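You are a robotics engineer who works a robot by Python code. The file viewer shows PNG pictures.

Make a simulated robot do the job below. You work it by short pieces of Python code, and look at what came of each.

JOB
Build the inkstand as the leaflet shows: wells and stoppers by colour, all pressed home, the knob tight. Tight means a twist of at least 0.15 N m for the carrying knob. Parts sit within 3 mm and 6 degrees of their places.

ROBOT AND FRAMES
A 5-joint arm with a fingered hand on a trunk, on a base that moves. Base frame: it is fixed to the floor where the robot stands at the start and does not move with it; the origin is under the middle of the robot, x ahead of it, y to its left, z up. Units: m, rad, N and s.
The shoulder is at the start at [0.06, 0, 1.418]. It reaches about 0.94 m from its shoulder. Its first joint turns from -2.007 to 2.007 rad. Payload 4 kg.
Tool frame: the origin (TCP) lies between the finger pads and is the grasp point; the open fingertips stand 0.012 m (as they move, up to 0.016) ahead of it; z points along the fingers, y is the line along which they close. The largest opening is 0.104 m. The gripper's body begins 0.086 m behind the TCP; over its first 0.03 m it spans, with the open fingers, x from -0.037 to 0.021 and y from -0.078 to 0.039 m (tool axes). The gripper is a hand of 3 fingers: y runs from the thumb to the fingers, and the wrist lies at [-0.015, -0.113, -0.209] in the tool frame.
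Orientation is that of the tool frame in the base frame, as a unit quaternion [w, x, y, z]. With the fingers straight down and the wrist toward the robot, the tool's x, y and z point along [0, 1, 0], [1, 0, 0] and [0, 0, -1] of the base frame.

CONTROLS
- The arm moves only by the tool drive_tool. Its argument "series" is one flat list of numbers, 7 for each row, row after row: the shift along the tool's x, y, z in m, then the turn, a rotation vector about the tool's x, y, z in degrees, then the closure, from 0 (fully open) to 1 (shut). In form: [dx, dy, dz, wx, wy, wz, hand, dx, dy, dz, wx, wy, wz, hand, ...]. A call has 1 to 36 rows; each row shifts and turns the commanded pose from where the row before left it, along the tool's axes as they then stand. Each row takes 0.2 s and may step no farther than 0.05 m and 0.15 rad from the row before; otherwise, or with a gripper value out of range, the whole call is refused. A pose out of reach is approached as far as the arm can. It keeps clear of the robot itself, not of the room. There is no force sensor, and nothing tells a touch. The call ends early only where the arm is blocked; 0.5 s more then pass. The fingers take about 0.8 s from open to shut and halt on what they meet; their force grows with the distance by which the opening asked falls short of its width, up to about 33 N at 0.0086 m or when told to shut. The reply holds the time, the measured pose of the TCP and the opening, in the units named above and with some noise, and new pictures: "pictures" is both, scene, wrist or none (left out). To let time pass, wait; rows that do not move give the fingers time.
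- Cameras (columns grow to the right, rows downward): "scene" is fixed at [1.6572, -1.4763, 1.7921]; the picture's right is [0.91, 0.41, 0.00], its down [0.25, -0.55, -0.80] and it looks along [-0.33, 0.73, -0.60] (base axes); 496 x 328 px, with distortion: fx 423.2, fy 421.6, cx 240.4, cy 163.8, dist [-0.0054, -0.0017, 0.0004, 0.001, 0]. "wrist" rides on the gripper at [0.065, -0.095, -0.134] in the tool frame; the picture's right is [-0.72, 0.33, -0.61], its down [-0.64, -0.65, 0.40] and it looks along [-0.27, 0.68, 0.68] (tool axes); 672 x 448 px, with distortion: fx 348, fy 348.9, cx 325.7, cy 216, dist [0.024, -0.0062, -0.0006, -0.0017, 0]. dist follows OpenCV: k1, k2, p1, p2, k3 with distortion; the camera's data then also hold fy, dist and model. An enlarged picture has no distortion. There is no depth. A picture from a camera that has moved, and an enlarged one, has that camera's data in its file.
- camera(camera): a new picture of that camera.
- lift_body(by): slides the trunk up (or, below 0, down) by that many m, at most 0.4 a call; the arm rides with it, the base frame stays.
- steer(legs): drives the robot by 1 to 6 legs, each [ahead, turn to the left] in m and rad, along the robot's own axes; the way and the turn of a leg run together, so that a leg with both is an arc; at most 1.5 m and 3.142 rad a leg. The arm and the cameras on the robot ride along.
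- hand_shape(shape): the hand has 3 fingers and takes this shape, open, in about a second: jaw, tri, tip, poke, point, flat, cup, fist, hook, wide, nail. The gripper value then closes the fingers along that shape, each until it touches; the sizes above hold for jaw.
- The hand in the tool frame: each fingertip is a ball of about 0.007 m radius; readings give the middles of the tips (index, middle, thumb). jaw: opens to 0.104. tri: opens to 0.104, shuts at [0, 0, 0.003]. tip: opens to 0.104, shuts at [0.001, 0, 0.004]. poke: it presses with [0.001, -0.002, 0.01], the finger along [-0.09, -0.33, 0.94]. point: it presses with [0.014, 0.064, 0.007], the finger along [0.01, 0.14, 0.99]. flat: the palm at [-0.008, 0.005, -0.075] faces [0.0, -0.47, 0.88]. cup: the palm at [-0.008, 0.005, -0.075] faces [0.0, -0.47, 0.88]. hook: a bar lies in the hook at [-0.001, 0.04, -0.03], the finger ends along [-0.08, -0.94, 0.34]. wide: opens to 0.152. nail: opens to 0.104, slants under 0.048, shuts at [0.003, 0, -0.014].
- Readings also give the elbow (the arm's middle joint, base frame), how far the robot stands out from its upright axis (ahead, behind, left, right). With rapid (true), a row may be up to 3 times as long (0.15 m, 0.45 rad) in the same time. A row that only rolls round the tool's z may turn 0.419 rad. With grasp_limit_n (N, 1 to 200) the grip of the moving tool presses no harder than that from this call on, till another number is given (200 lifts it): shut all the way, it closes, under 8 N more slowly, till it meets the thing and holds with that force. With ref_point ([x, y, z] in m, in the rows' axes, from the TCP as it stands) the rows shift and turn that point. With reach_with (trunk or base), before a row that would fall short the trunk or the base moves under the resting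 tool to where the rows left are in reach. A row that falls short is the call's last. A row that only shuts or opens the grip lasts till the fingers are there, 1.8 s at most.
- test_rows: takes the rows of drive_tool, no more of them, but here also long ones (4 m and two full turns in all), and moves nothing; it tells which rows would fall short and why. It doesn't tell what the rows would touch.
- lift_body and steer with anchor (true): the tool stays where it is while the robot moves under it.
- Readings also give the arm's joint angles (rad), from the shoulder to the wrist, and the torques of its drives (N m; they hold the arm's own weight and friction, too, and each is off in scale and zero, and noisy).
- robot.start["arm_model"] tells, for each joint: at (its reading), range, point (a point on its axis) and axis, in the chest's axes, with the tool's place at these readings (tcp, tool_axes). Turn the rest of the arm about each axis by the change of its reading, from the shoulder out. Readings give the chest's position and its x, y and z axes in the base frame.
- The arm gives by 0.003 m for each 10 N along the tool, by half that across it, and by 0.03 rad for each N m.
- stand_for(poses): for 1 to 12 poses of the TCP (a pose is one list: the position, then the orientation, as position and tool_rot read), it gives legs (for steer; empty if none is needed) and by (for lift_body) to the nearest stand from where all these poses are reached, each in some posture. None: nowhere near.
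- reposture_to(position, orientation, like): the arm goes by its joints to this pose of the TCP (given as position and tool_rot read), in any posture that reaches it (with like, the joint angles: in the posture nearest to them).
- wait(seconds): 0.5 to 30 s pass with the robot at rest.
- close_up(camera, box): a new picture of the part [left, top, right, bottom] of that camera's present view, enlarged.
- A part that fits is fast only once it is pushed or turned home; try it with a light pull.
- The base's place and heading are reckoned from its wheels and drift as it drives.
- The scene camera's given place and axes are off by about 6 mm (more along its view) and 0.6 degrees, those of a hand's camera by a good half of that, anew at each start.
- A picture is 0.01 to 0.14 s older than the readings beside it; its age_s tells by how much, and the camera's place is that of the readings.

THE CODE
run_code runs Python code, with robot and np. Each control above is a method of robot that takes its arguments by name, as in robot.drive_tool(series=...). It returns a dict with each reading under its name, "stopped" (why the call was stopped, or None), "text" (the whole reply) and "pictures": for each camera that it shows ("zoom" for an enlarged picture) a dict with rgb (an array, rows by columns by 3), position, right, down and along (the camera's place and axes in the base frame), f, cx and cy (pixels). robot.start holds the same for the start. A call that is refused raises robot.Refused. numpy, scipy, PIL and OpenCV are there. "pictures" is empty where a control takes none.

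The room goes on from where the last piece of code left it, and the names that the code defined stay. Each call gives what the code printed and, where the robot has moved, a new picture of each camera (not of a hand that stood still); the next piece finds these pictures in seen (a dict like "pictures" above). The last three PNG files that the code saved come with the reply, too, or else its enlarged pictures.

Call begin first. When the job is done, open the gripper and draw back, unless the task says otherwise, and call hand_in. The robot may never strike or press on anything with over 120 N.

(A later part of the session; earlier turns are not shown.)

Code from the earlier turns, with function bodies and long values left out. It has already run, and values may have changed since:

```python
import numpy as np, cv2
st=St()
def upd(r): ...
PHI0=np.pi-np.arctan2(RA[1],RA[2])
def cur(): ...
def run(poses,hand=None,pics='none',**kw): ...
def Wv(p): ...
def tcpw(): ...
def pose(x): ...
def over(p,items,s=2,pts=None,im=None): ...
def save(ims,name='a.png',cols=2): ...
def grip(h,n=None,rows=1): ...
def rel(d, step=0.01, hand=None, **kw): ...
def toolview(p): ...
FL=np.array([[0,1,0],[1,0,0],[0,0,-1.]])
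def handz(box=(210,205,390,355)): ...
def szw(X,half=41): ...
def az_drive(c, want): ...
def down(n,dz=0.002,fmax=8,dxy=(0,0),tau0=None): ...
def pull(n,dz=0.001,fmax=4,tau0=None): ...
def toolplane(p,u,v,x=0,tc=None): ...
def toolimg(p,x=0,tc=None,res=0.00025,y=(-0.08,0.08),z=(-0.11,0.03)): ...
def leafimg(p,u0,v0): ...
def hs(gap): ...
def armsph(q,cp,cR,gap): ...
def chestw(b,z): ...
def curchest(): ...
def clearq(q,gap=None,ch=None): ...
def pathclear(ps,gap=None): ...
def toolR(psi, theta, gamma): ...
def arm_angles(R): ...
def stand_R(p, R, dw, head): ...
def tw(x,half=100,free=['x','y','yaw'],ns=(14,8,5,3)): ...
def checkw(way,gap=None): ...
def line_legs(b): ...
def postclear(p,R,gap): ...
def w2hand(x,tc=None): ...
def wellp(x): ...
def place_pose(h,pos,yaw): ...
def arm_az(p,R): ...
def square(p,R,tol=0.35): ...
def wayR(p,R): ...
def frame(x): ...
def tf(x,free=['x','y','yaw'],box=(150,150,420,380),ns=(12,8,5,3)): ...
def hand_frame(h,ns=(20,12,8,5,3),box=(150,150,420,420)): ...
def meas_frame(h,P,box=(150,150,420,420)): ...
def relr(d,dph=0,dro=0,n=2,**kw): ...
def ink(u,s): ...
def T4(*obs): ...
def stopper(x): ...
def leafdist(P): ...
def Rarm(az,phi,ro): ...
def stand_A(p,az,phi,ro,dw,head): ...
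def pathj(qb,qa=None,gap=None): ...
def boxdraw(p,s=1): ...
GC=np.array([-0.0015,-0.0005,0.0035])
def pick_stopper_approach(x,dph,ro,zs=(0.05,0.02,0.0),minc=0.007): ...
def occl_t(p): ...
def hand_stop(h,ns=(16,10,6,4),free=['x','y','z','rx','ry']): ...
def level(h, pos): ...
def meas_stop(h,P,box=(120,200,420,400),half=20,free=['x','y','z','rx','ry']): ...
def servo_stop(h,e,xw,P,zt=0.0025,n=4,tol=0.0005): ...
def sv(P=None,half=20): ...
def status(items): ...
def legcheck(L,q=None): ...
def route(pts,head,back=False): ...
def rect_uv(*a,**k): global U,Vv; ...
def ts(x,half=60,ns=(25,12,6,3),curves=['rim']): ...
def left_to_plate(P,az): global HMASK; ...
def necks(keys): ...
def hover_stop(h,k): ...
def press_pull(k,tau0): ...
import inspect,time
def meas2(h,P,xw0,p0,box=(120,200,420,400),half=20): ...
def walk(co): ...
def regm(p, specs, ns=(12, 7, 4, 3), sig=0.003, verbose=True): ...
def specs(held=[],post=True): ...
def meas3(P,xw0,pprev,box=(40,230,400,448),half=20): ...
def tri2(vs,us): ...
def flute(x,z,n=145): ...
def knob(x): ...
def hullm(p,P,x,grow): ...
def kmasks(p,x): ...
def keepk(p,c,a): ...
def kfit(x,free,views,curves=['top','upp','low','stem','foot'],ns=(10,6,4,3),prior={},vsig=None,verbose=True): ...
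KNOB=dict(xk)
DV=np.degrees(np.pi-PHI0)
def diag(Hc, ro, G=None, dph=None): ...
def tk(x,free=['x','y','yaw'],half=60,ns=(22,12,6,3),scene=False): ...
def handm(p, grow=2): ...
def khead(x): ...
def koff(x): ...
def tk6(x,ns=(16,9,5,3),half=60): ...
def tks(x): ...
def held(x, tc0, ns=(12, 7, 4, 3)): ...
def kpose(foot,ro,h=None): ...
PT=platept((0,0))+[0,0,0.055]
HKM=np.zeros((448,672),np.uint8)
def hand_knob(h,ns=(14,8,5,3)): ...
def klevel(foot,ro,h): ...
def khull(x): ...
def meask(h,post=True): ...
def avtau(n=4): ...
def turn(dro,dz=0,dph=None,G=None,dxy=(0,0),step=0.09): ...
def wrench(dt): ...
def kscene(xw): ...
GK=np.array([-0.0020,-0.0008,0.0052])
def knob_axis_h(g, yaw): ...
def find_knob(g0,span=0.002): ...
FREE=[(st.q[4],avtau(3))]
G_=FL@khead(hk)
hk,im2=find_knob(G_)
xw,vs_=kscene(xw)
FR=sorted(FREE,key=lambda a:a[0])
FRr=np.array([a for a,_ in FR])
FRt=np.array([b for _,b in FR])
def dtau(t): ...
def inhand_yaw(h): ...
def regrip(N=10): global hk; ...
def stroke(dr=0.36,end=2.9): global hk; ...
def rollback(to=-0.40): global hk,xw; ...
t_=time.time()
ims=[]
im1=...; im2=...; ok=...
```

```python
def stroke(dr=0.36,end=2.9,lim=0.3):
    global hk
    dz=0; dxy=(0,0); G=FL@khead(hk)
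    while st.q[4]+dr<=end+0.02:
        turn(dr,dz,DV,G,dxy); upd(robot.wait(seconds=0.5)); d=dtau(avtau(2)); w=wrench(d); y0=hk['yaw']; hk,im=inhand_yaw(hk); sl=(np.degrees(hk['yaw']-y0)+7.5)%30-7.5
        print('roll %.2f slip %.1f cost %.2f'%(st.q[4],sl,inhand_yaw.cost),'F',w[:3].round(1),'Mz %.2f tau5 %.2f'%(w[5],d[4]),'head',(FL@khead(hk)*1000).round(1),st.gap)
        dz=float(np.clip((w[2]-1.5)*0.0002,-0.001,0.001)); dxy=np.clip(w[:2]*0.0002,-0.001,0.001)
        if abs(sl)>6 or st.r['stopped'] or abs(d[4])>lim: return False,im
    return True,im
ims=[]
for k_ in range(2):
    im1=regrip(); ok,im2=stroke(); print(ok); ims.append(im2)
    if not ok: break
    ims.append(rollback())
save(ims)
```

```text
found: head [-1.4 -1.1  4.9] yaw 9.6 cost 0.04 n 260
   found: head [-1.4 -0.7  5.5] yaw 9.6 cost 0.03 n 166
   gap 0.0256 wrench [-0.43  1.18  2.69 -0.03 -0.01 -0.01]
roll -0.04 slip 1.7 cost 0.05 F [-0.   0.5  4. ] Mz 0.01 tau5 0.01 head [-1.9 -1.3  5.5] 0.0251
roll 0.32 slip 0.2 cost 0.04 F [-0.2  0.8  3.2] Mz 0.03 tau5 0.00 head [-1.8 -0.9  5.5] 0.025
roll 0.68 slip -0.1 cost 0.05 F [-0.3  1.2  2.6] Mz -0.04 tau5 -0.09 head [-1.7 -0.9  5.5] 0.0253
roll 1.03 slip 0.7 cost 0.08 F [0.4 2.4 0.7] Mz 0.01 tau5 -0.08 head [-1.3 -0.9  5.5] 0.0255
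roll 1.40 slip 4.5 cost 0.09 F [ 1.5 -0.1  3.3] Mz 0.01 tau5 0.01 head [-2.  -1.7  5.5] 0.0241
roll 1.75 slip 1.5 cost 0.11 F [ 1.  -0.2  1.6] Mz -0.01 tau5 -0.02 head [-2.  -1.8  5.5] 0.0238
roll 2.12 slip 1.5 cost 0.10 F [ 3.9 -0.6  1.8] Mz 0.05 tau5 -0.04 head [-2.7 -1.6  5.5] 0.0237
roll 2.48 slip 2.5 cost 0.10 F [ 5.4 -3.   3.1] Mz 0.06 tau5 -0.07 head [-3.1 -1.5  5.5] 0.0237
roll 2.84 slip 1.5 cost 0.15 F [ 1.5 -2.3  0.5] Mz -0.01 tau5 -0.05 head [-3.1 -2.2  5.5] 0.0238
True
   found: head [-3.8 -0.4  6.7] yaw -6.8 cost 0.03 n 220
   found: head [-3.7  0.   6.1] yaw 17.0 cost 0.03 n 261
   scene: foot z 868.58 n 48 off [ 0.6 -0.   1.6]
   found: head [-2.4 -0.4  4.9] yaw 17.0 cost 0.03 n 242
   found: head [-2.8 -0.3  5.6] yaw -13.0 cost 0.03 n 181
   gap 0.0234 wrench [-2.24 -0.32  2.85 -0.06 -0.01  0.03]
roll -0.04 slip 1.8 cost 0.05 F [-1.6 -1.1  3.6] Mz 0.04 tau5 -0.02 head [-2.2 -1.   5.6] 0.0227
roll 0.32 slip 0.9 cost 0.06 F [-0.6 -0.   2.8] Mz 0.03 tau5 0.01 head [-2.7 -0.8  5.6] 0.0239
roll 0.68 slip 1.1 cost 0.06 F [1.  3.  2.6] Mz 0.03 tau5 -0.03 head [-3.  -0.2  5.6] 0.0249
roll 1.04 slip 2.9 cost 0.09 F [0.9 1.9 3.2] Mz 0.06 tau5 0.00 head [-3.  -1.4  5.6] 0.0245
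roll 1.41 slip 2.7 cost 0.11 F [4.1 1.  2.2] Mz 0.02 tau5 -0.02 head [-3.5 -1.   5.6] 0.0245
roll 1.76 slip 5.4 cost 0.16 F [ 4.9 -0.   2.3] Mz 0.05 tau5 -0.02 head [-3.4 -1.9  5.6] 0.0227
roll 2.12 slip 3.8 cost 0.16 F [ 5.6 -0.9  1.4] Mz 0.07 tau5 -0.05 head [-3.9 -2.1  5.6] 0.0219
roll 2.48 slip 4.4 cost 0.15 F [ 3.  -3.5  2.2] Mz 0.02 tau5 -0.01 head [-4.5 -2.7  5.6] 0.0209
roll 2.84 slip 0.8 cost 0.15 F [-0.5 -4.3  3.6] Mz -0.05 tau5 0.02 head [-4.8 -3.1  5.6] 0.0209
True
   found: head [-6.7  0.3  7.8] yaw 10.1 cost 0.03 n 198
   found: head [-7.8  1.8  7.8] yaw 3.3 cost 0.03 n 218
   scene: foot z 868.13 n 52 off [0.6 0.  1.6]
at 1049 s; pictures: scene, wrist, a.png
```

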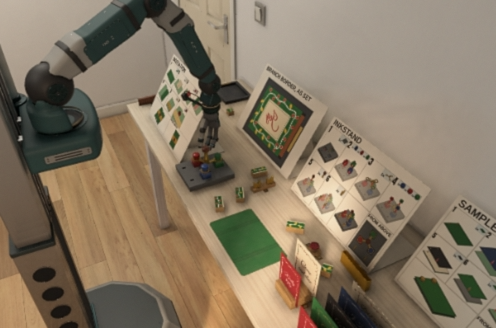

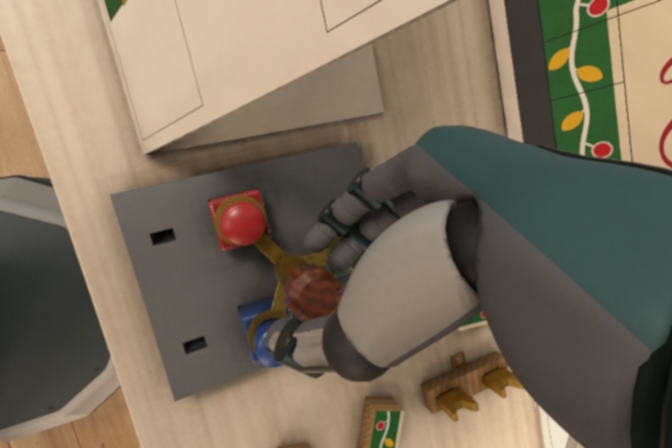

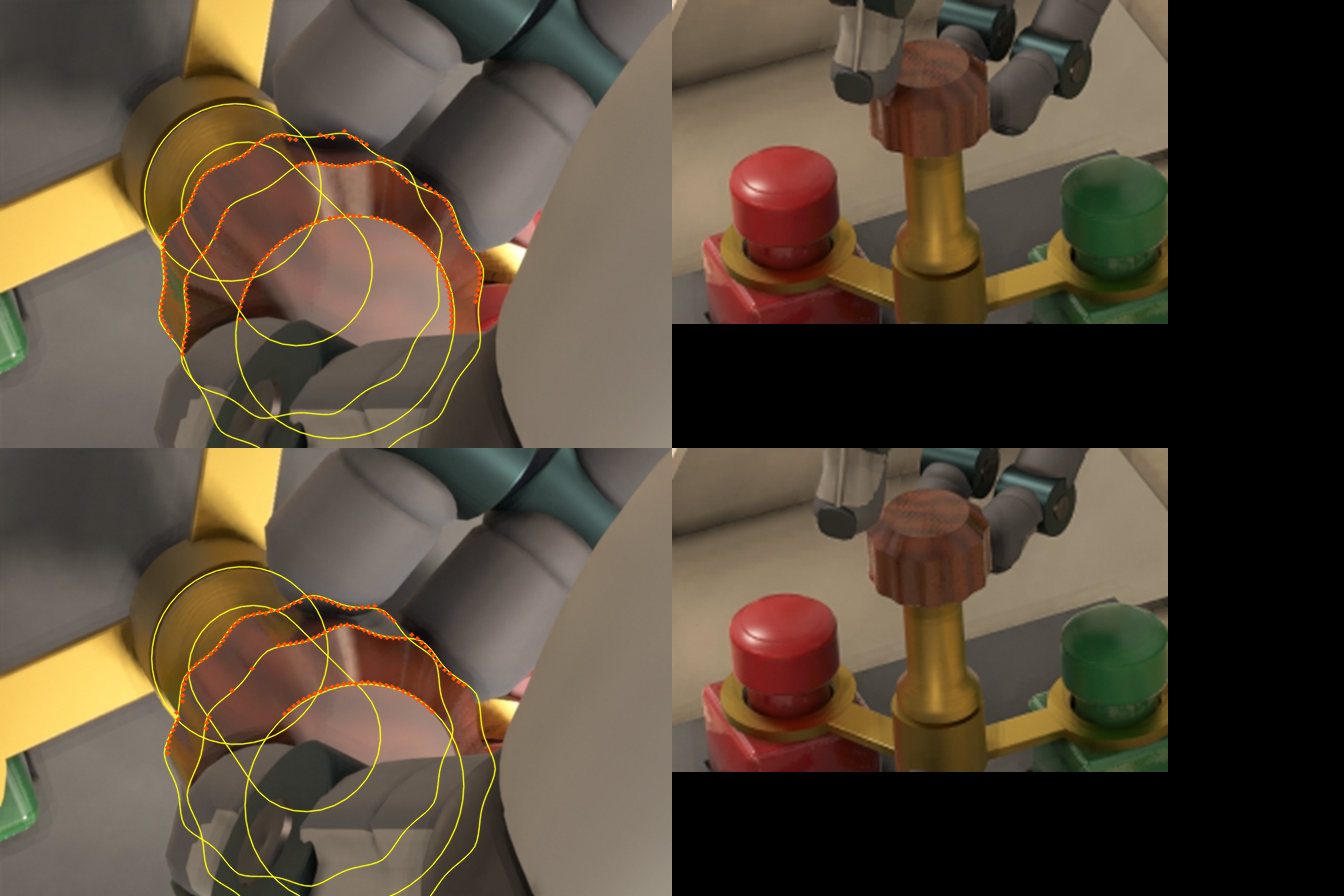

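```python
def stroke(dr=0.36,end=2.9,lim=0.3,slim=7):
    global hk
    dxy=(0,0); G=FL@khead(hk)
    while st.q[4]+dr<=end+0.02:
        turn(dr,-0.001*dr/6.28,DV,G,dxy); upd(robot.wait(seconds=0.5)); d=dtau(avtau(2)); w=wrench(d); y0=hk['yaw']; hk,im=inhand_yaw(hk); sl=(np.degrees(hk['yaw']-y0)+7.5)%30-7.5
        print('roll %.2f slip %.1f cost %.2f'%(st.q[4],sl,inhand_yaw.cost),'F',w[:3].round(1),'Mz %.2f tau5 %.2f'%(w[5],d[4]),'head',(FL@khead(hk)*1000).round(1),st.gap)
        o=FL@khead(hk)-G; o[1]=(o[1]+0.0004)*1.25; R=tcpw()[1]; yh=R@[0,0.8,-0.6]; dxy=np.clip(0.5*(R[:2,0]*o[0]+yh[:2]*o[1]*0.6),-0.001,0.001)
        if abs(sl)>slim or st.r['stopped'] or abs(d[4])>lim: return False,im
    return True,im
ims=[]
im1=regrip(); ok,im2=stroke(); print(ok); ims.append(im2)
if ok: ims.append(rollback())
save(ims)
```

```text
found: head [-1.9 -1.2  4.7] yaw 34.0 cost 0.03 n 235
   found: head [-2.  -1.1  5.4] yaw 3.8 cost 0.04 n 192
   gap 0.022 wrench [-1.2   0.4   2.14  0.    0.   -0.01]
roll -0.04 slip 4.0 cost 0.05 F [-2.5 -0.9  3.7] Mz 0.06 tau5 -0.04 head [-2.2 -1.3  5.4] 0.0206
roll 0.32 slip -1.3 cost 0.04 F [-2.2  0.1  3.5] Mz 0.02 tau5 -0.06 head [-1.9 -1.3  5.4] 0.0218
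roll 0.68 slip 0.4 cost 0.05 F [-1.  -1.2  4.6] Mz 0.00 tau5 0.01 head [-2.  -1.6  5.4] 0.0216
roll 1.04 slip 1.3 cost 0.05 F [ 0.6 -1.4  4.1] Mz -0.01 tau5 0.06 head [-2.4 -1.5  5.4] 0.0215
roll 1.40 slip 0.3 cost 0.06 F [-0.8 -1.5  5.6] Mz -0.00 tau5 0.06 head [-2.4 -1.6  5.4] 0.0215
roll 1.76 slip 0.1 cost 0.06 F [-0.5 -1.9  5.5] Mz -0.04 tau5 0.04 head [-2.3 -1.5  5.4] 0.022
roll 2.12 slip -1.6 cost 0.09 F [ 0.9 -0.5  4.9] Mz -0.03 tau5 -0.04 head [-2.1 -2.3  5.4] 0.0205
roll 2.48 slip 2.1 cost 0.06 F [ 0.5 -0.2  4. ] Mz -0.03 tau5 -0.04 head [-2.5 -1.5  5.4] 0.0229
roll 2.84 slip -2.1 cost 0.09 F [1.2 0.5 2.1] Mz 0.01 tau5 -0.04 head [-1.9 -2.1  5.4] 0.0209
True
   found: head [-2.  -1.7  4.8] yaw 7.1 cost 0.03 n 244
   found: head [-2.1 -0.5  4.9] yaw 31.3 cost 0.04 n 235
   scene: foot z 867.56 n 45 off [ 0.6 -0.   1.6]
at 1080 s; pictures: scene, wrist, a.png
```

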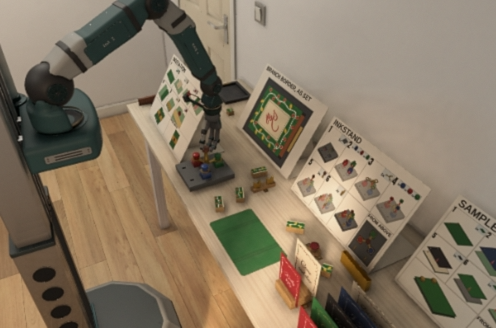

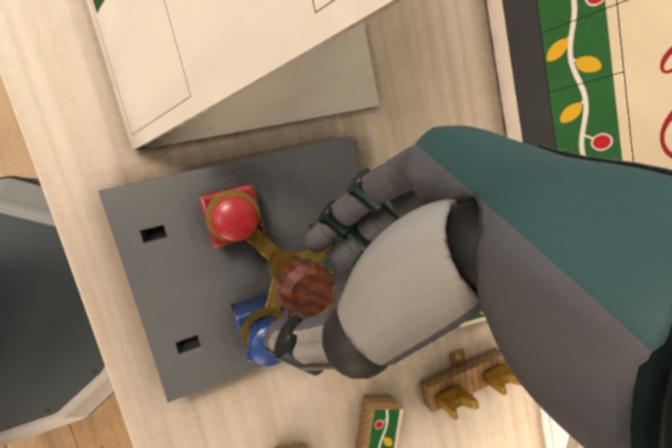

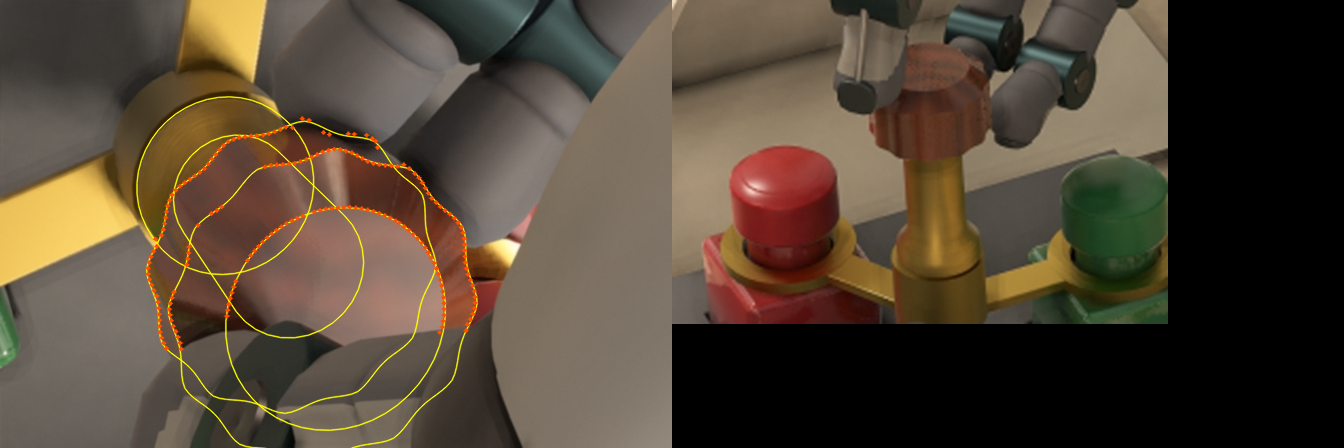

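```python
ims=[]
im1=regrip(12); ok,im2=stroke(0.27,lim=0.25); print(ok); ims.append(im2)
if ok: ims.append(rollback())
else: xw,v=kscene(xw); ims.append(v['rgb'])
save(ims)
```

```text
found: head [-2.  -1.2  5. ] yaw 31.2 cost 0.04 n 193
   gap 0.0245 wrench [-1.34  2.26 -0.99 -0.02 -0.01 -0.02]
roll -0.13 slip 4.2 cost 0.06 F [-1.5  2.4  0.9] Mz 0.08 tau5 0.01 head [-1.7 -1.6  5. ] 0.0255
roll 0.14 slip 3.9 cost 0.10 F [-1.3  4.2  1.3] Mz 0.05 tau5 -0.06 head [-1.8 -1.7  5. ] 0.023
roll 0.41 slip 1.2 cost 0.09 F [0.1 1.9 2.3] Mz 0.03 tau5 -0.01 head [-2.  -2.3  5. ] 0.0226
roll 0.68 slip -0.1 cost 0.10 F [-0.5  4.4  3.6] Mz 0.01 tau5 -0.15 head [-1.2 -2.3  5. ] 0.0225
roll 0.95 slip 0.7 cost 0.09 F [1.7 2.2 2.9] Mz 0.04 tau5 -0.02 head [-1.4 -2.3  5. ] 0.0222
roll 1.22 slip 1.4 cost 0.08 F [5.  0.9 6.7] Mz 0.03 tau5 0.03 head [-2.1 -2.   5. ] 0.0223
roll 1.49 slip -0.3 cost 0.10 F [3.5 1.8 3.4] Mz 0.07 tau5 -0.03 head [-1.6 -2.2  5. ] 0.0223
roll 1.76 slip -0.2 cost 0.08 F [5.5 1.2 3.8] Mz 0.04 tau5 -0.09 head [-1.4 -1.7  5. ] 0.0223
roll 2.02 slip 1.1 cost 0.09 F [ 1.9 -0.3  6.5] Mz 0.02 tau5 -0.01 head [-1.8 -2.3  5. ] 0.0228
roll 2.30 slip 0.6 cost 0.09 F [ 4.8 -1.3  4. ] Mz 0.03 tau5 -0.09 head [-1.9 -1.9  5. ] 0.0228
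roll 2.57 slip 1.2 cost 0.10 F [ 4.3 -2.5  4.4] Mz -0.01 tau5 -0.13 head [-2.  -1.8  5. ] 0.0228
roll 2.84 slip -0.1 cost 0.08 F [ 1.8 -2.1  3.4] Mz 0.05 tau5 -0.00 head [-1.9 -1.9  5. ] 0.0228
True
   found: head [-2.2 -0.1  4. ] yaw -15.3 cost 0.03 n 266
   found: head [-2.8  0.8  3. ] yaw 9.2 cost 0.04 n 292
   scene: foot z 867.28 n 46 off [0.7 0.  1.6]
at 1116 s; pictures: scene, wrist, a.png
```

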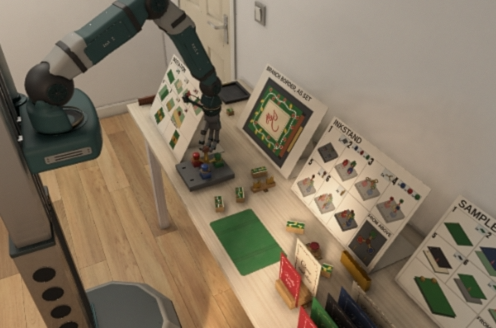

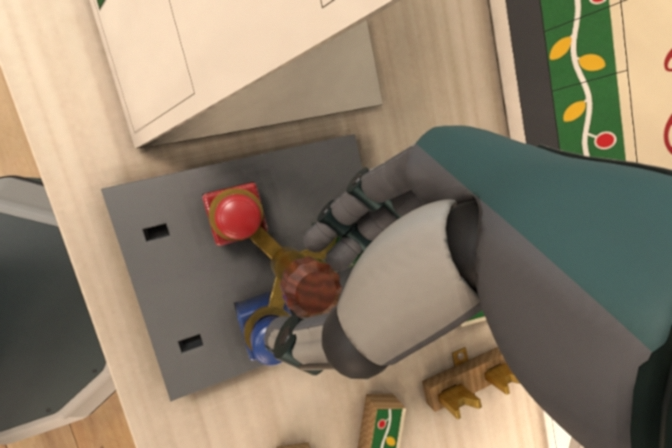

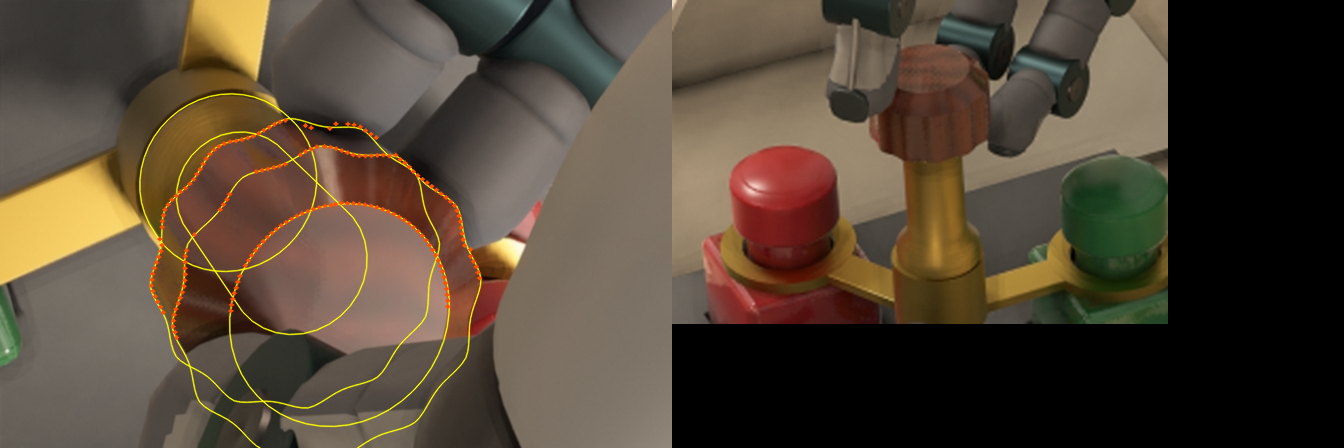

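```python
ims=[]
im1=regrip(12); ok,im2=stroke(0.25,lim=0.25); print(ok); ims.append(im2)
if ok: ims.append(rollback())
else: xw,v=kscene(xw); ims.append(v['rgb'])
save(ims)
```

```text
found: head [-2.  -1.1  5.3] yaw 9.2 cost 0.05 n 287
   found: head [-2.  -0.9  5.6] yaw 9.1 cost 0.04 n 202
   gap 0.0228 wrench [-0.16 -0.07  1.   -0.06 -0.01 -0.01]
roll -0.14 slip 5.3 cost 0.06 F [-2.7  0.5  3.3] Mz 0.05 tau5 -0.06 head [-2.1 -1.6  5.6] 0.0236
roll 0.11 slip 0.8 cost 0.08 F [-3.4  0.9  3.4] Mz 0.08 tau5 -0.07 head [-2.  -1.7  5.6] 0.0231
roll 0.35 slip 3.0 cost 0.10 F [-3.3  1.4  2.7] Mz 0.12 tau5 -0.03 head [-1.8 -1.8  5.6] 0.0217
roll 0.60 slip 7.1 cost 0.11 F [-2.4  2.8  3.6] Mz 0.09 tau5 -0.07 head [-2.3 -2.2  5.6] 0.0212
False
   scene: foot z 867.25 n 75 off [ 0.7 -0.   1.7]
at 1128 s; pictures: scene, wrist, a.png
```

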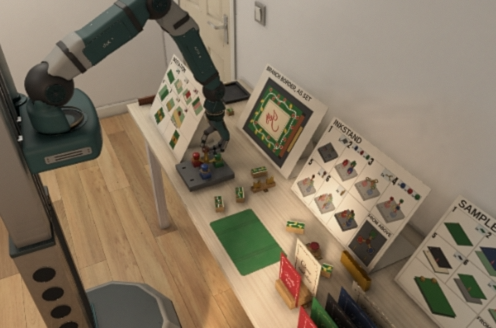

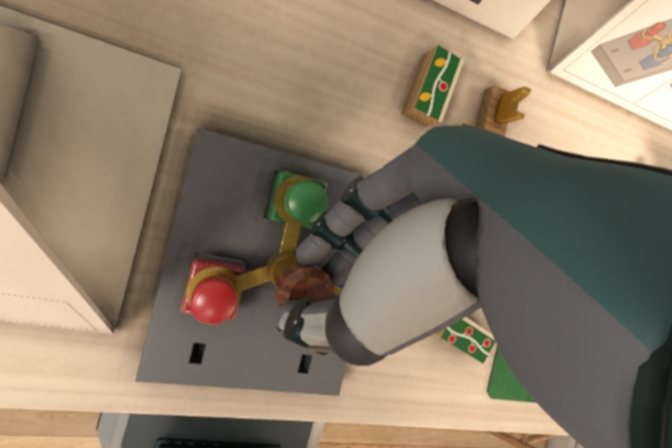

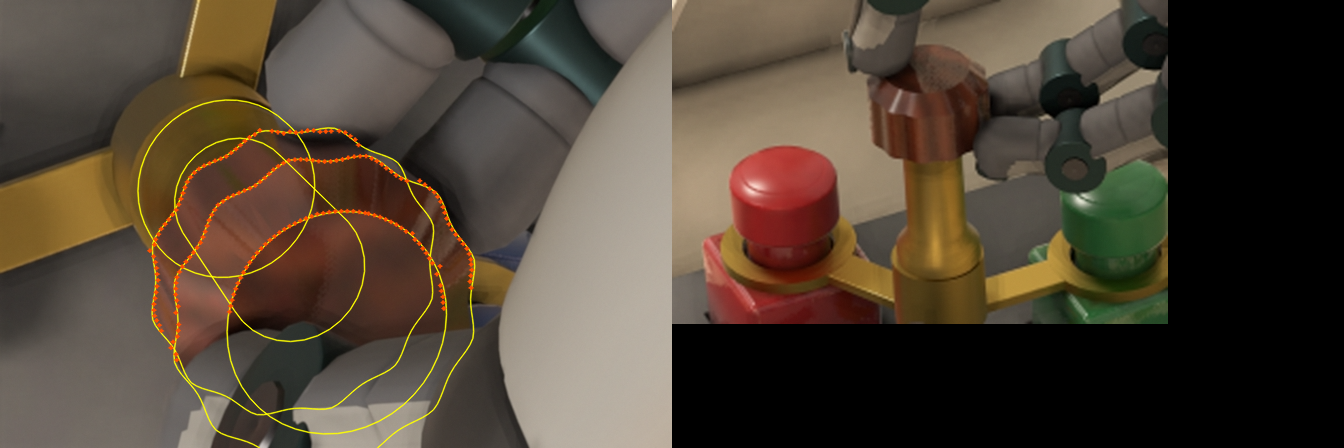

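```python
def release_torque():
    a=avtau(10); grip(0.62); upd(robot.wait(seconds=0.6)); b=avtau(10); w=wrench(a-b); print('held - open',(a-b).round(3),'wrench',w.round(2)); return w
w_=release_torque()
hk,im=find_knob(GK); G_=FL@khead(hk); turn(-0.3-st.q[4],0,DV,G_,step=0.11); upd(robot.wait(seconds=0.5)); hk,im=find_knob(G_)
GK=np.array([-0.002,-0.0012,0.004])
im1=regrip(22); s_=szw(PT+[0,0,0.02],14); save([im1,s_['rgb']])
```

```text
held - open [ 0.582  2.681  2.627  0.764 -0.047] wrench [-1.83  3.5   2.94 -0.03 -0.    0.11]
   found: head [-2.5 -0.8  5.4] yaw 25.4 cost 0.04 n 243
   found: head [-1.8 -0.6  5.2] yaw -0.2 cost 0.03 n 238
   found: head [-1.8 -1.1  8.9] yaw 29.8 cost 0.05 n 187
   gap 0.0195 wrench [-4.69  5.39  6.93 -0.05 -0.01 -0.  ]
at 1142 s; pictures: scene, wrist, a.png
```

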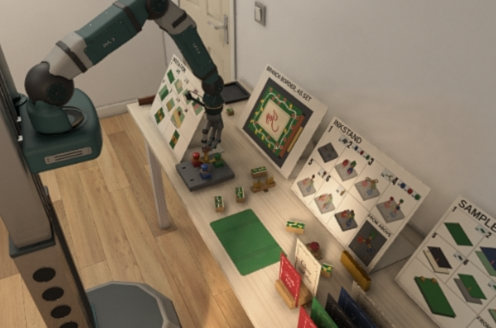

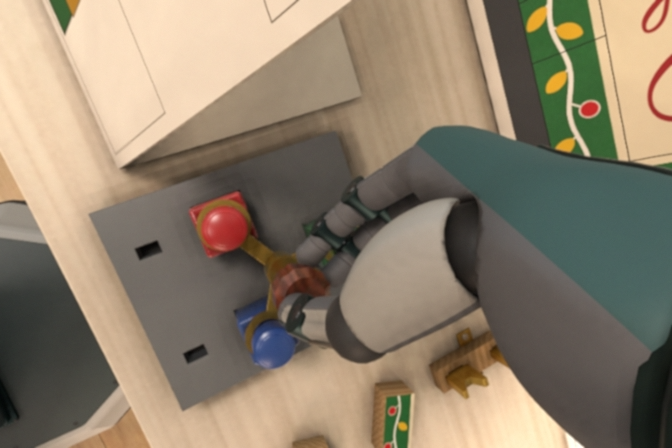

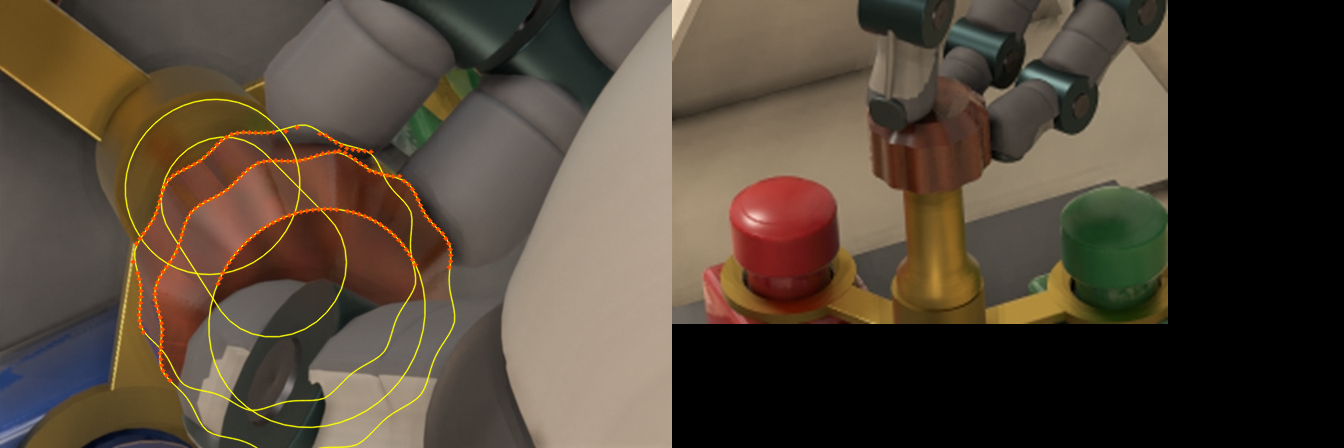

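```python
grip(0.58); upd(robot.wait(seconds=0.6))
def find_w(x0,span=0.002,yaws=(0,10,20)):
    z=Wv(handz((246,238,372,322))); z['m']=occl_t(z)|(HKM if st.gap<0.031 else 0); best=None; x0=dict(x0,rx=0,ry=0)
    for d in [(0,0),(1,0),(-1,0),(0,1),(0,-1),(1,1),(-1,-1),(1,-1),(-1,1)]:
        x,_=kfit(dict(x0,x=x0['x']+d[0]*span,y=x0['y']+d[1]*span,d=0,rh=KNOB['rh']-0.0004),['x','y'],[z],['top','upp','low'],ns=(20,10),verbose=False); x.update(d=KNOB['d'],rh=KNOB['rh'])
        for y in yaws:
            x_,o_=kfit(dict(x,yaw=x0['yaw']+np.radians(y)),['x','y','yaw'],[z],['top','upp','low'],ns=(7,4),verbose=False); n=sum(len(o[2]) for o in o_); c=kfit.cost+(0.2 if n<90 else 0)
            if best is None or c<best[0]: best=(c,x_)
            if c<0.07: break
        if best[0]<0.13: break
    x,obs=kfit(best[1],['x','y','z','yaw'],[z],['top','upp','low'],ns=(5,3),prior=dict(z=0.001),verbose=False); p,R=z['tcp']; find_w.g=R.T@(khead(x)-p); find_w.cost=kfit.cost
    print('   knob',(pose(x)[1]*1000).round(1),'world yaw %.1f'%(np.degrees(x['yaw'])%30),'head in tool',(find_w.g*1000).round(1),'cost %.2f n %d'%(kfit.cost,sum(len(o[2]) for o in obs)))
    return x,over(z,[(knob,x)],1,np.vstack([o[2] for o in obs]))
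xkw=dict(KNOB,x=PT[0],y=PT[1],z=0.8672,yaw=0); xkw,im1=find_w(xkw)
for ro in (-0.35,0,0.35):
    wy,R,q=diag(khead(xkw),ro,GC,8); P,r=armsph(q,*curchest(),0.044); print(ro,q.round(2),np.round(clearq(q,0.044),3),'low z %.3f'%(P[:,2]-r).min())
rel([0,0,0.0]+(-tcpw()[1][:,2])*0.012+[0,0,0.02],0.008)
wy,R,q=diag(khead(xkw)+[0,0,0.03],-0.25,GC,8); ps,cl=checkw([wy]); assert cl[0]>0.015; run(ps)
wy,R,q=diag(khead(xkw)+[0,0,0.012],-0.25,GC,8); rel(wy[0]-tcpw()[0],0.006); upd(robot.wait(seconds=0.5)); xkw,im2=find_w(xkw); save([im1,im2])
```

```text
knob [661.  125.2 867.6] world yaw 28.9 head in tool [-0.2 -1.6  5.9] cost 0.03 n 311
-0.35 [-0.25  0.9   2.12 -0.39 -0.35] [ 0.039 19.     0.094] low z 0.897
0 [-0.22  0.9   2.13 -0.4   0.  ] [ 0.064 19.     0.096] low z 0.899
0.35 [-0.19  0.91  2.14 -0.42  0.35] [0.08  0.    0.094] low z 0.897
clear [0.0384 0.1138]
   knob [661.8 125.5 867.9] world yaw 28.7 head in tool [-0.3  0.9 14.5] cost 0.05 n 286
at 1148 s; pictures: scene, wrist, a.png
```

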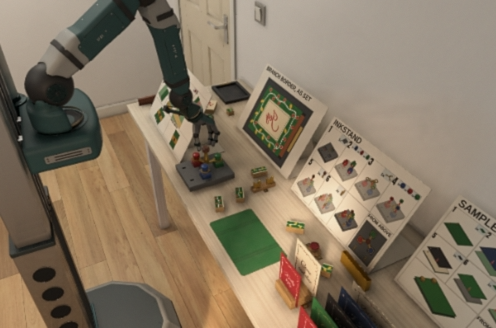

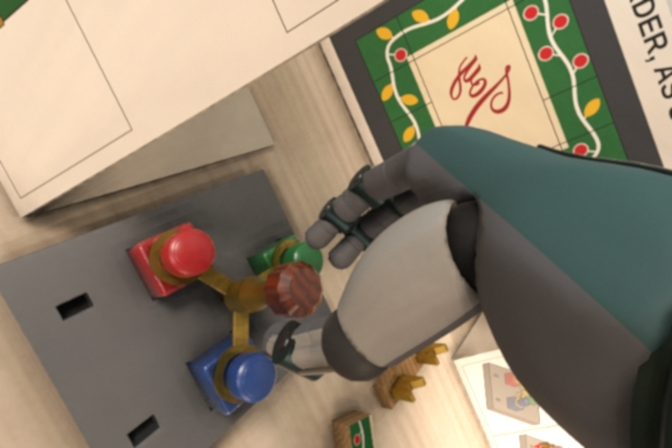

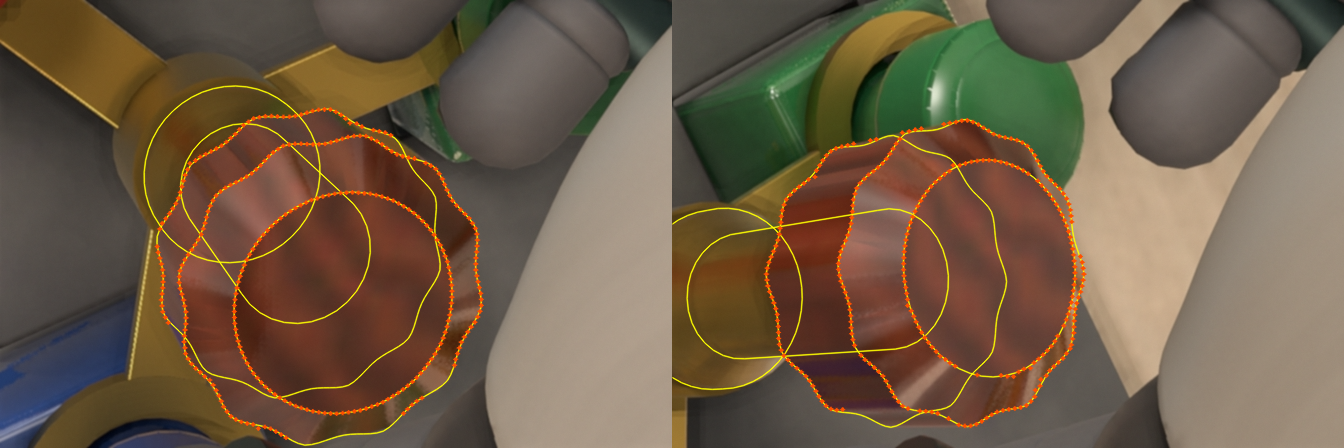

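```python
G2=np.array([-0.0018,-0.001,0.0015])
def centre_knob(n=4):
    global xkw
    for it in range(n):
        w=tcpw()[1]@(find_w.g-G2)
        if np.hypot(*w[:2])<0.0012 and abs(w[2])<0.0013: break
        rel(w*(1 if it==0 else 0.7),0.005); upd(robot.wait(seconds=0.5)); xkw,im=find_w(xkw); assert find_w.cost<0.15
centre_knob()
tb=avtau(8); grip(0.70,20); grip(1.0,20); upd(robot.wait(seconds=0.8)); xkw,im1=find_w(xkw); d_=avtau(4)-tb; hk=w2hand(xkw); print(st.gap,st.tips.ravel(),d_.round(2),wrench(d_).round(2))
s_=szw(PT+[0,0,0.025],14); save([im1,s_['rgb']])
```

```text
knob [662.9 125.1 867.6] world yaw 28.8 head in tool [-1.8 -2.5  1.7] cost 0.05 n 249
   knob [661.7 125.8 867.3] world yaw 28.8 head in tool [-2.   1.3  1.1] cost 0.05 n 284
   knob [662.5 125.6 866.8] world yaw 28.7 head in tool [-0.4 -1.6  2.2] cost 0.05 n 280
   knob [662.  125.3 866.6] world yaw 28.6 head in tool [-1.9 -1.4  2.1] cost 0.05 n 262
   knob [661.8 125.1 866.7] world yaw 29.0 head in tool [-1.8 -1.4  1.9] cost 0.03 n 118
0.0209 [ 0.007   0.0164  0.0039 -0.0108  0.017   0.0032  0.0002 -0.0185  0.0031] [-0.45 -0.04 -0.06  0.    0.  ] [ 0.91  0.15 -0.06  0.01  0.   -0.04]
at 1159 s; pictures: scene, wrist, a.png
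```

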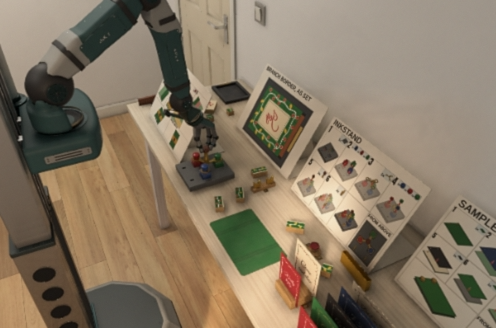

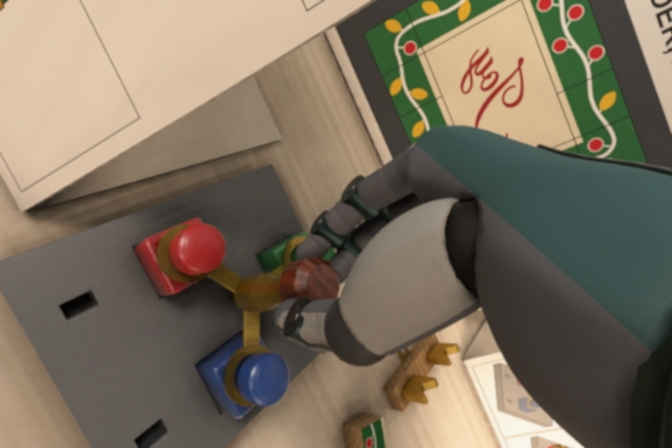

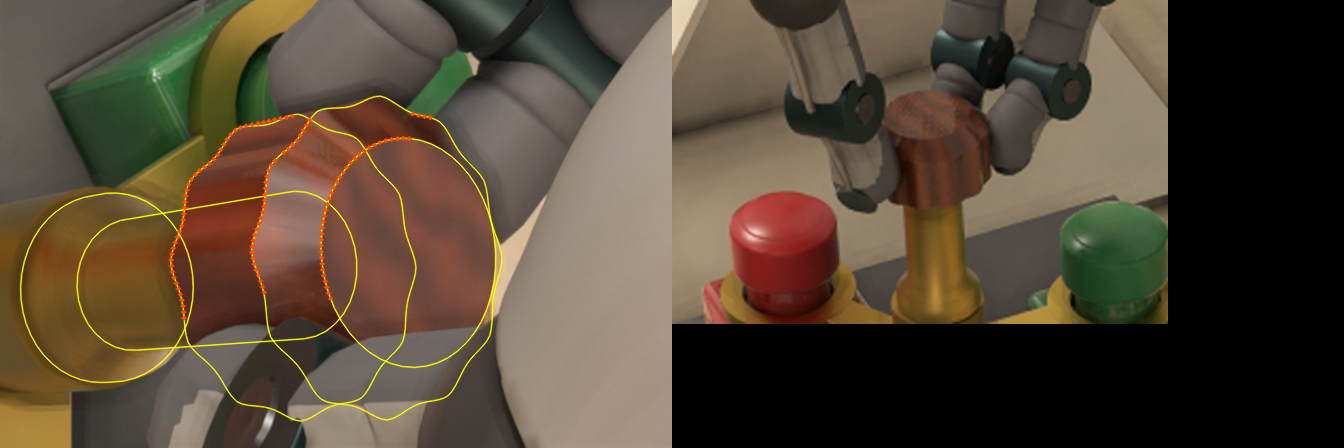

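```python
def hyaw():
    R=tcpw()[1]; return np.degrees(np.arctan2(R[1,1],R[0,1]))
def twist(n,dr=0.1,lim=0.40):
    global xkw,hk
    G=find_w.g.copy(); d0=np.degrees(cur()[1]-PHI0)
    for i in range(n):
        y0=xkw['yaw']; h0=hyaw(); turn(dr,0,None,G); upd(robot.wait(seconds=0.5)); d=avtau(4)-tb
        xkw,im=find_w(dict(xkw,yaw=y0-0.04),yaws=(0,5,-5,12,-12)); hk=w2hand(xkw); dk=(np.degrees(xkw['yaw']-y0)+15)%30-15; w=wrench(d)
        print('roll %.2f hand %.1f knob %.1f'%(st.q[4],hyaw()-h0,dk),'dtau',d.round(2),'wrench',w.round(2),st.gap)
        if abs(w[5])>lim or st.r['stopped']: break
    return im
im=twist(5); s_=szw(PT+[0,0,0.025],14); save([im,s_['rgb']])
```

```text
knob [662.  125.5 868. ] world yaw 28.1 head in tool [-3.8 -0.2 -0.1] cost 0.04 n 122
roll -0.15 hand -5.2 knob -1.0 dtau [-0.71  0.23  0.28  0.16  0.07] wrench [ 1.47  0.89 -0.02  0.02  0.    0.02] 0.0206
   knob [662.6 124.3 868.1] world yaw 22.2 head in tool [-3.5 -1.3 -0.3] cost 0.03 n 103
roll -0.05 hand -5.0 knob -5.9 dtau [0.22 0.62 1.36 0.5  0.05] wrench [-0.81  2.49 -0.88 -0.   -0.    0.09] 0.0207
   knob [661.9 125.6 868.2] world yaw 16.6 head in tool [-1.8  0.1 -0.9] cost 0.03 n 112
roll 0.04 hand -5.1 knob -5.6 dtau [0.67 0.76 1.42 0.57 0.02] wrench [-1.78  2.48 -0.71  0.01  0.    0.11] 0.0207
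   knob [662.5 125.8 867.6] world yaw 13.2 head in tool [-2.2  0.6 -0.4] cost 0.04 n 118
roll 0.14 hand -4.9 knob -3.4 dtau [ 1.19 -0.27  0.03 -0.02  0.06] wrench [-2.34 -0.13 -0.83 -0.   -0.    0.15] 0.0197
   knob [661.8 126.2 867.8] world yaw 7.6 head in tool [-1.8  0.2  0.3] cost 0.04 n 112
roll 0.24 hand -5.1 knob -5.6 dtau [ 2.83 -1.52 -0.67 -0.42  0.03] wrench [-5.69 -1.44 -2.94 -0.03 -0.    0.19] 0.0203
at 1170 s; pictures: scene, wrist, a.png
```

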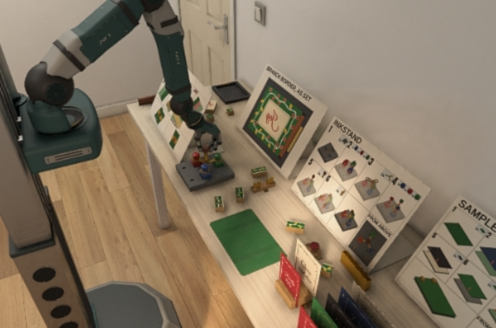

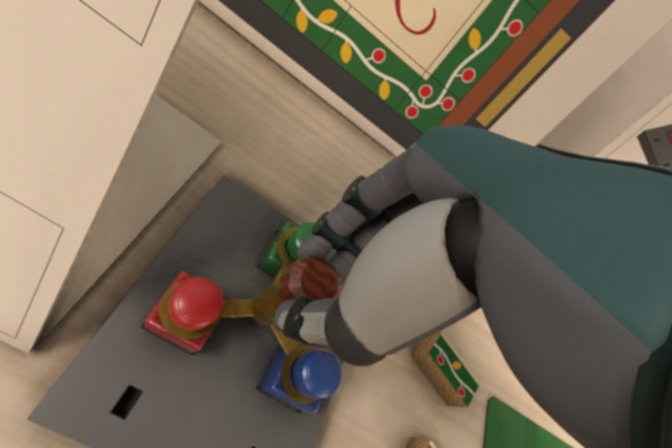

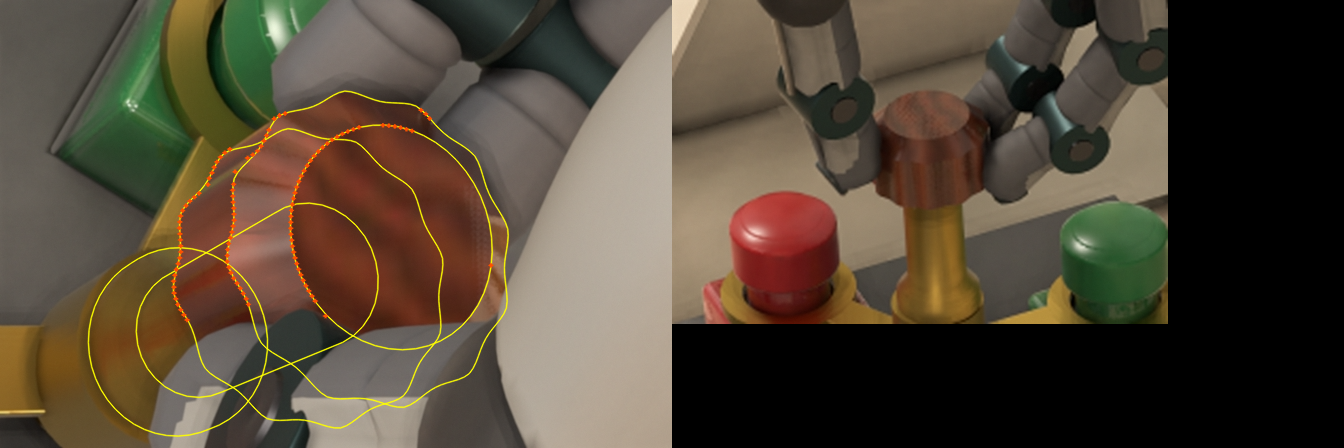

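```python
def restroke(N=20,n=5,lim=0.33):
    global xkw,tb,hk
    release_torque(); xkw,im=find_w(xkw); G=find_w.g.copy()
    turn(-0.25-st.q[4],0,8,G); upd(robot.wait(seconds=0.5)); xkw,im=find_w(xkw); centre_knob()
    tb=avtau(8); grip(0.70,N); grip(1.0,N); upd(robot.wait(seconds=0.8)); xkw,im=find_w(xkw); hk=w2hand(xkw)
    return twist(n,lim=lim)
im=restroke(); s_=szw(PT+[0,0,0.0],25); save([im,s_['rgb']])
```

```text
held - open [ 3.249 -1.544 -0.783 -0.339  0.014] wrench [-6.59 -1.53 -3.04  0.02  0.    0.21]
   knob [659.8 125.2 866.7] world yaw 8.1 head in tool [-0.2 -0.5  2.3] cost 0.04 n 300
   knob [661.7 125.2 866.5] world yaw 8.0 head in tool [-2.5 -1.4  2.7] cost 0.04 n 241
   knob [662.  125.4 866.8] world yaw 7.9 head in tool [-2.7 -1.1  2.1] cost 0.03 n 116
   knob [661.5 125.6 867.6] world yaw 4.9 head in tool [-2.1 -0.6  1.2] cost 0.03 n 120
roll -0.15 hand -4.8 knob -3.0 dtau [ 1.45 -1.92 -1.3  -0.61  0.  ] wrench [-2.6  -2.09 -2.91 -0.01 -0.    0.11] 0.0189
   knob [661.7 124.9 868.2] world yaw 29.2 head in tool [-1.5 -0.7  0.8] cost 0.04 n 127
roll -0.05 hand -5.3 knob -5.7 dtau [ 1.98 -3.73 -3.   -1.33  0.07] wrench [-3.13 -4.7  -4.74 -0.02 -0.    0.17] 0.0185
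   knob [662.4 126.2 867.5] world yaw 21.7 head in tool [-2.2 -0.6  2.6] cost 0.03 n 115
roll 0.05 hand -5.0 knob -7.5 dtau [ 2.34 -3.51 -2.71 -1.2   0.06] wrench [-4.02 -4.26 -4.74 -0.01 -0.    0.17] 0.0184
   knob [663.  125.1 867.4] world yaw 20.1 head in tool [-3.4 -1.8  1.3] cost 0.04 n 109
roll 0.15 hand -4.8 knob -1.6 dtau [ 4.65 -3.62 -2.82 -1.35  0.02] wrench [-8.76 -5.5  -4.59 -0.05 -0.01  0.29] 0.0185
   knob [661.1 125.9 867.8] world yaw 15.9 head in tool [-0.7 -0.8  0.9] cost 0.04 n 135
roll 0.25 hand -5.5 knob -4.1 dtau [ 5.34 -3.08 -1.54 -0.86 -0.02] wrench [-10.84  -3.13  -5.68  -0.04  -0.01   0.28] 0.0184
at 1196 s; pictures: scene, wrist, a.png
```

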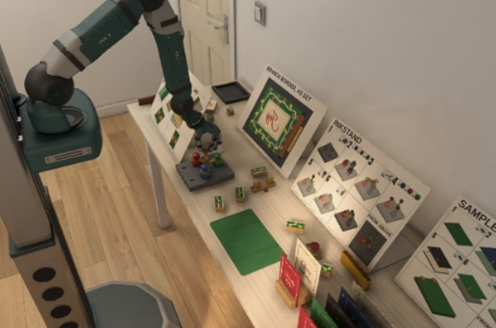

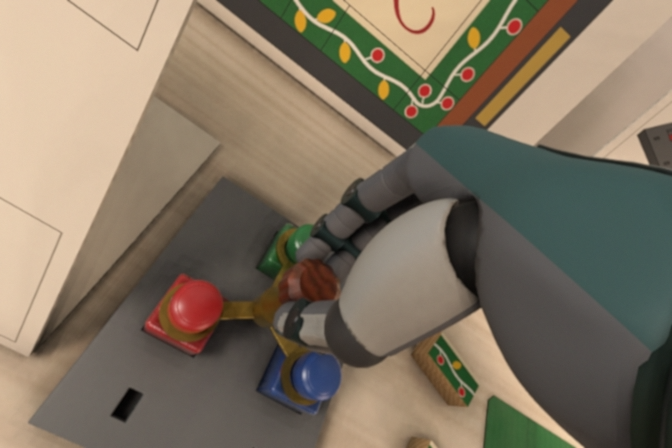

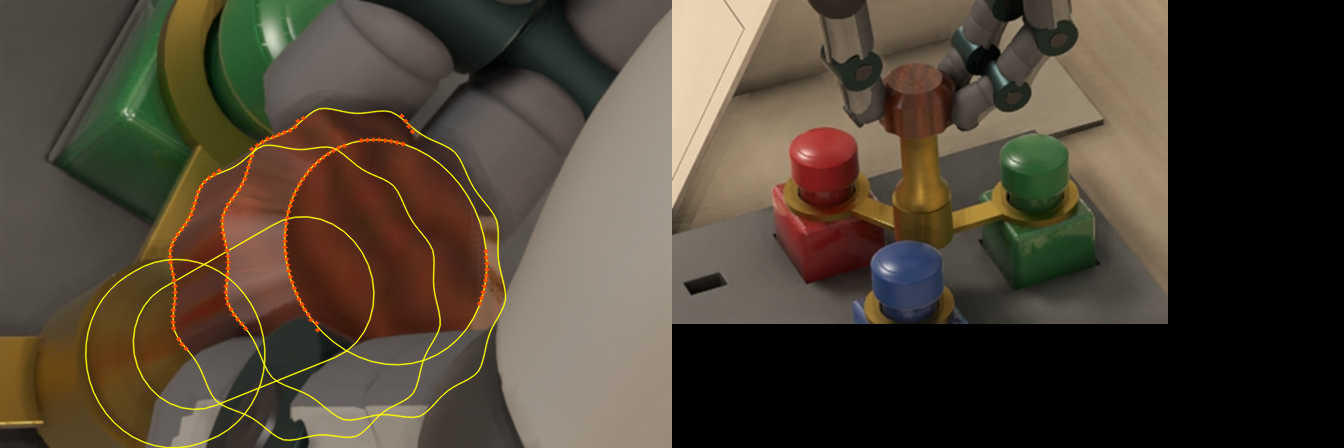

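```python
release_torque(); xkw,im=find_w(xkw); G_=find_w.g.copy()
turn(-0.15-st.q[4],0,14,G_); turn(0.001,0,20,G_); upd(robot.wait(seconds=0.5)); xkw,im=find_w(xkw); print(clearq(st.q,0.04))
G2=np.array([-0.0018,-0.001,0.002]); centre_knob()
tb=avtau(8); grip(0.70,20); grip(1.0,20); upd(robot.wait(seconds=0.8)); xkw,im=find_w(xkw); hk=w2hand(xkw); d_=avtau(4)-tb; print(st.gap,d_.round(2),wrench(d_).round(2))
im=twist(4,0.08,lim=0.33); s_=szw(PT+[0,0,0.02],15); save([im,s_['rgb']])
```

```text
held - open [ 4.697 -3.145 -1.993 -0.978  0.049] wrench [-9.22 -3.77 -5.03 -0.03 -0.    0.29]
   knob [661.7 125.7 867.5] world yaw 15.9 head in tool [-1.3 -0.8  2.5] cost 0.04 n 273
   knob [661.7 125.8 867. ] world yaw 16.0 head in tool [-1.2  0.8  3.6] cost 0.04 n 301
(np.float64(0.05476004176576204), 30, np.float64(0.0899227800163579))
   knob [661.1 126.  867.4] world yaw 16.0 head in tool [-0.1 -1.9  2.1] cost 0.04 n 294
   knob [662.6 124.9 867.1] world yaw 15.9 head in tool [-1.5 -4.1  2.1] cost 0.04 n 227
   knob [661.6 126.7 867.2] world yaw 15.9 head in tool [-2.7  0.6  2.6] cost 0.05 n 274
   knob [661.1 125.  867.6] world yaw 16.1 head in tool [-1.9 -1.2  1.5] cost 0.04 n 264
   knob [661.2 126.  868. ] world yaw 15.9 head in tool [-2.5 -1.   0.8] cost 0.03 n 121
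0.0233 [ 0.8  -0.42 -1.07 -0.47 -0.02] [-1.23 -2.43  0.93 -0.   -0.    0.03]
   knob [661.  125.4 867.6] world yaw 15.4 head in tool [-2.5 -1.2  1.5] cost 0.03 n 125
roll -0.07 hand -4.4 knob -0.5 dtau [ 1.95 -0.51 -1.08 -0.56  0.02] wrench [-3.44 -3.05  1.02 -0.02 -0.    0.16] 0.0225
   knob [661.1 125.6 867.9] world yaw 13.5 head in tool [-2.5 -1.4  1. ] cost 0.03 n 115
roll 0.01 hand -4.3 knob -2.0 dtau [ 1.27 -0.66 -1.15 -0.46  0.11] wrench [-1.95 -2.43  0.3   0.01  0.    0.19] 0.0228
   knob [663.2 126.3 868.4] world yaw 9.8 head in tool [-4.1 -1.6 -1.1] cost 0.04 n 110
roll 0.08 hand -3.8 knob -3.6 dtau [ 2.32 -0.25 -0.92 -0.41  0.07] wrench [-4.19 -2.71  1.11 -0.   -0.    0.22] 0.0228
   knob [661.2 125.6 868. ] world yaw 5.7 head in tool [-2.2 -2.1 -0.5] cost 0.03 n 105
roll 0.17 hand -4.5 knob -4.1 dtau [ 1.52  0.07 -0.51 -0.13  0.07] wrench [-2.77 -1.4   0.82  0.03  0.    0.17] 0.0228
at 1225 s; pictures: scene, wrist, a.png
```

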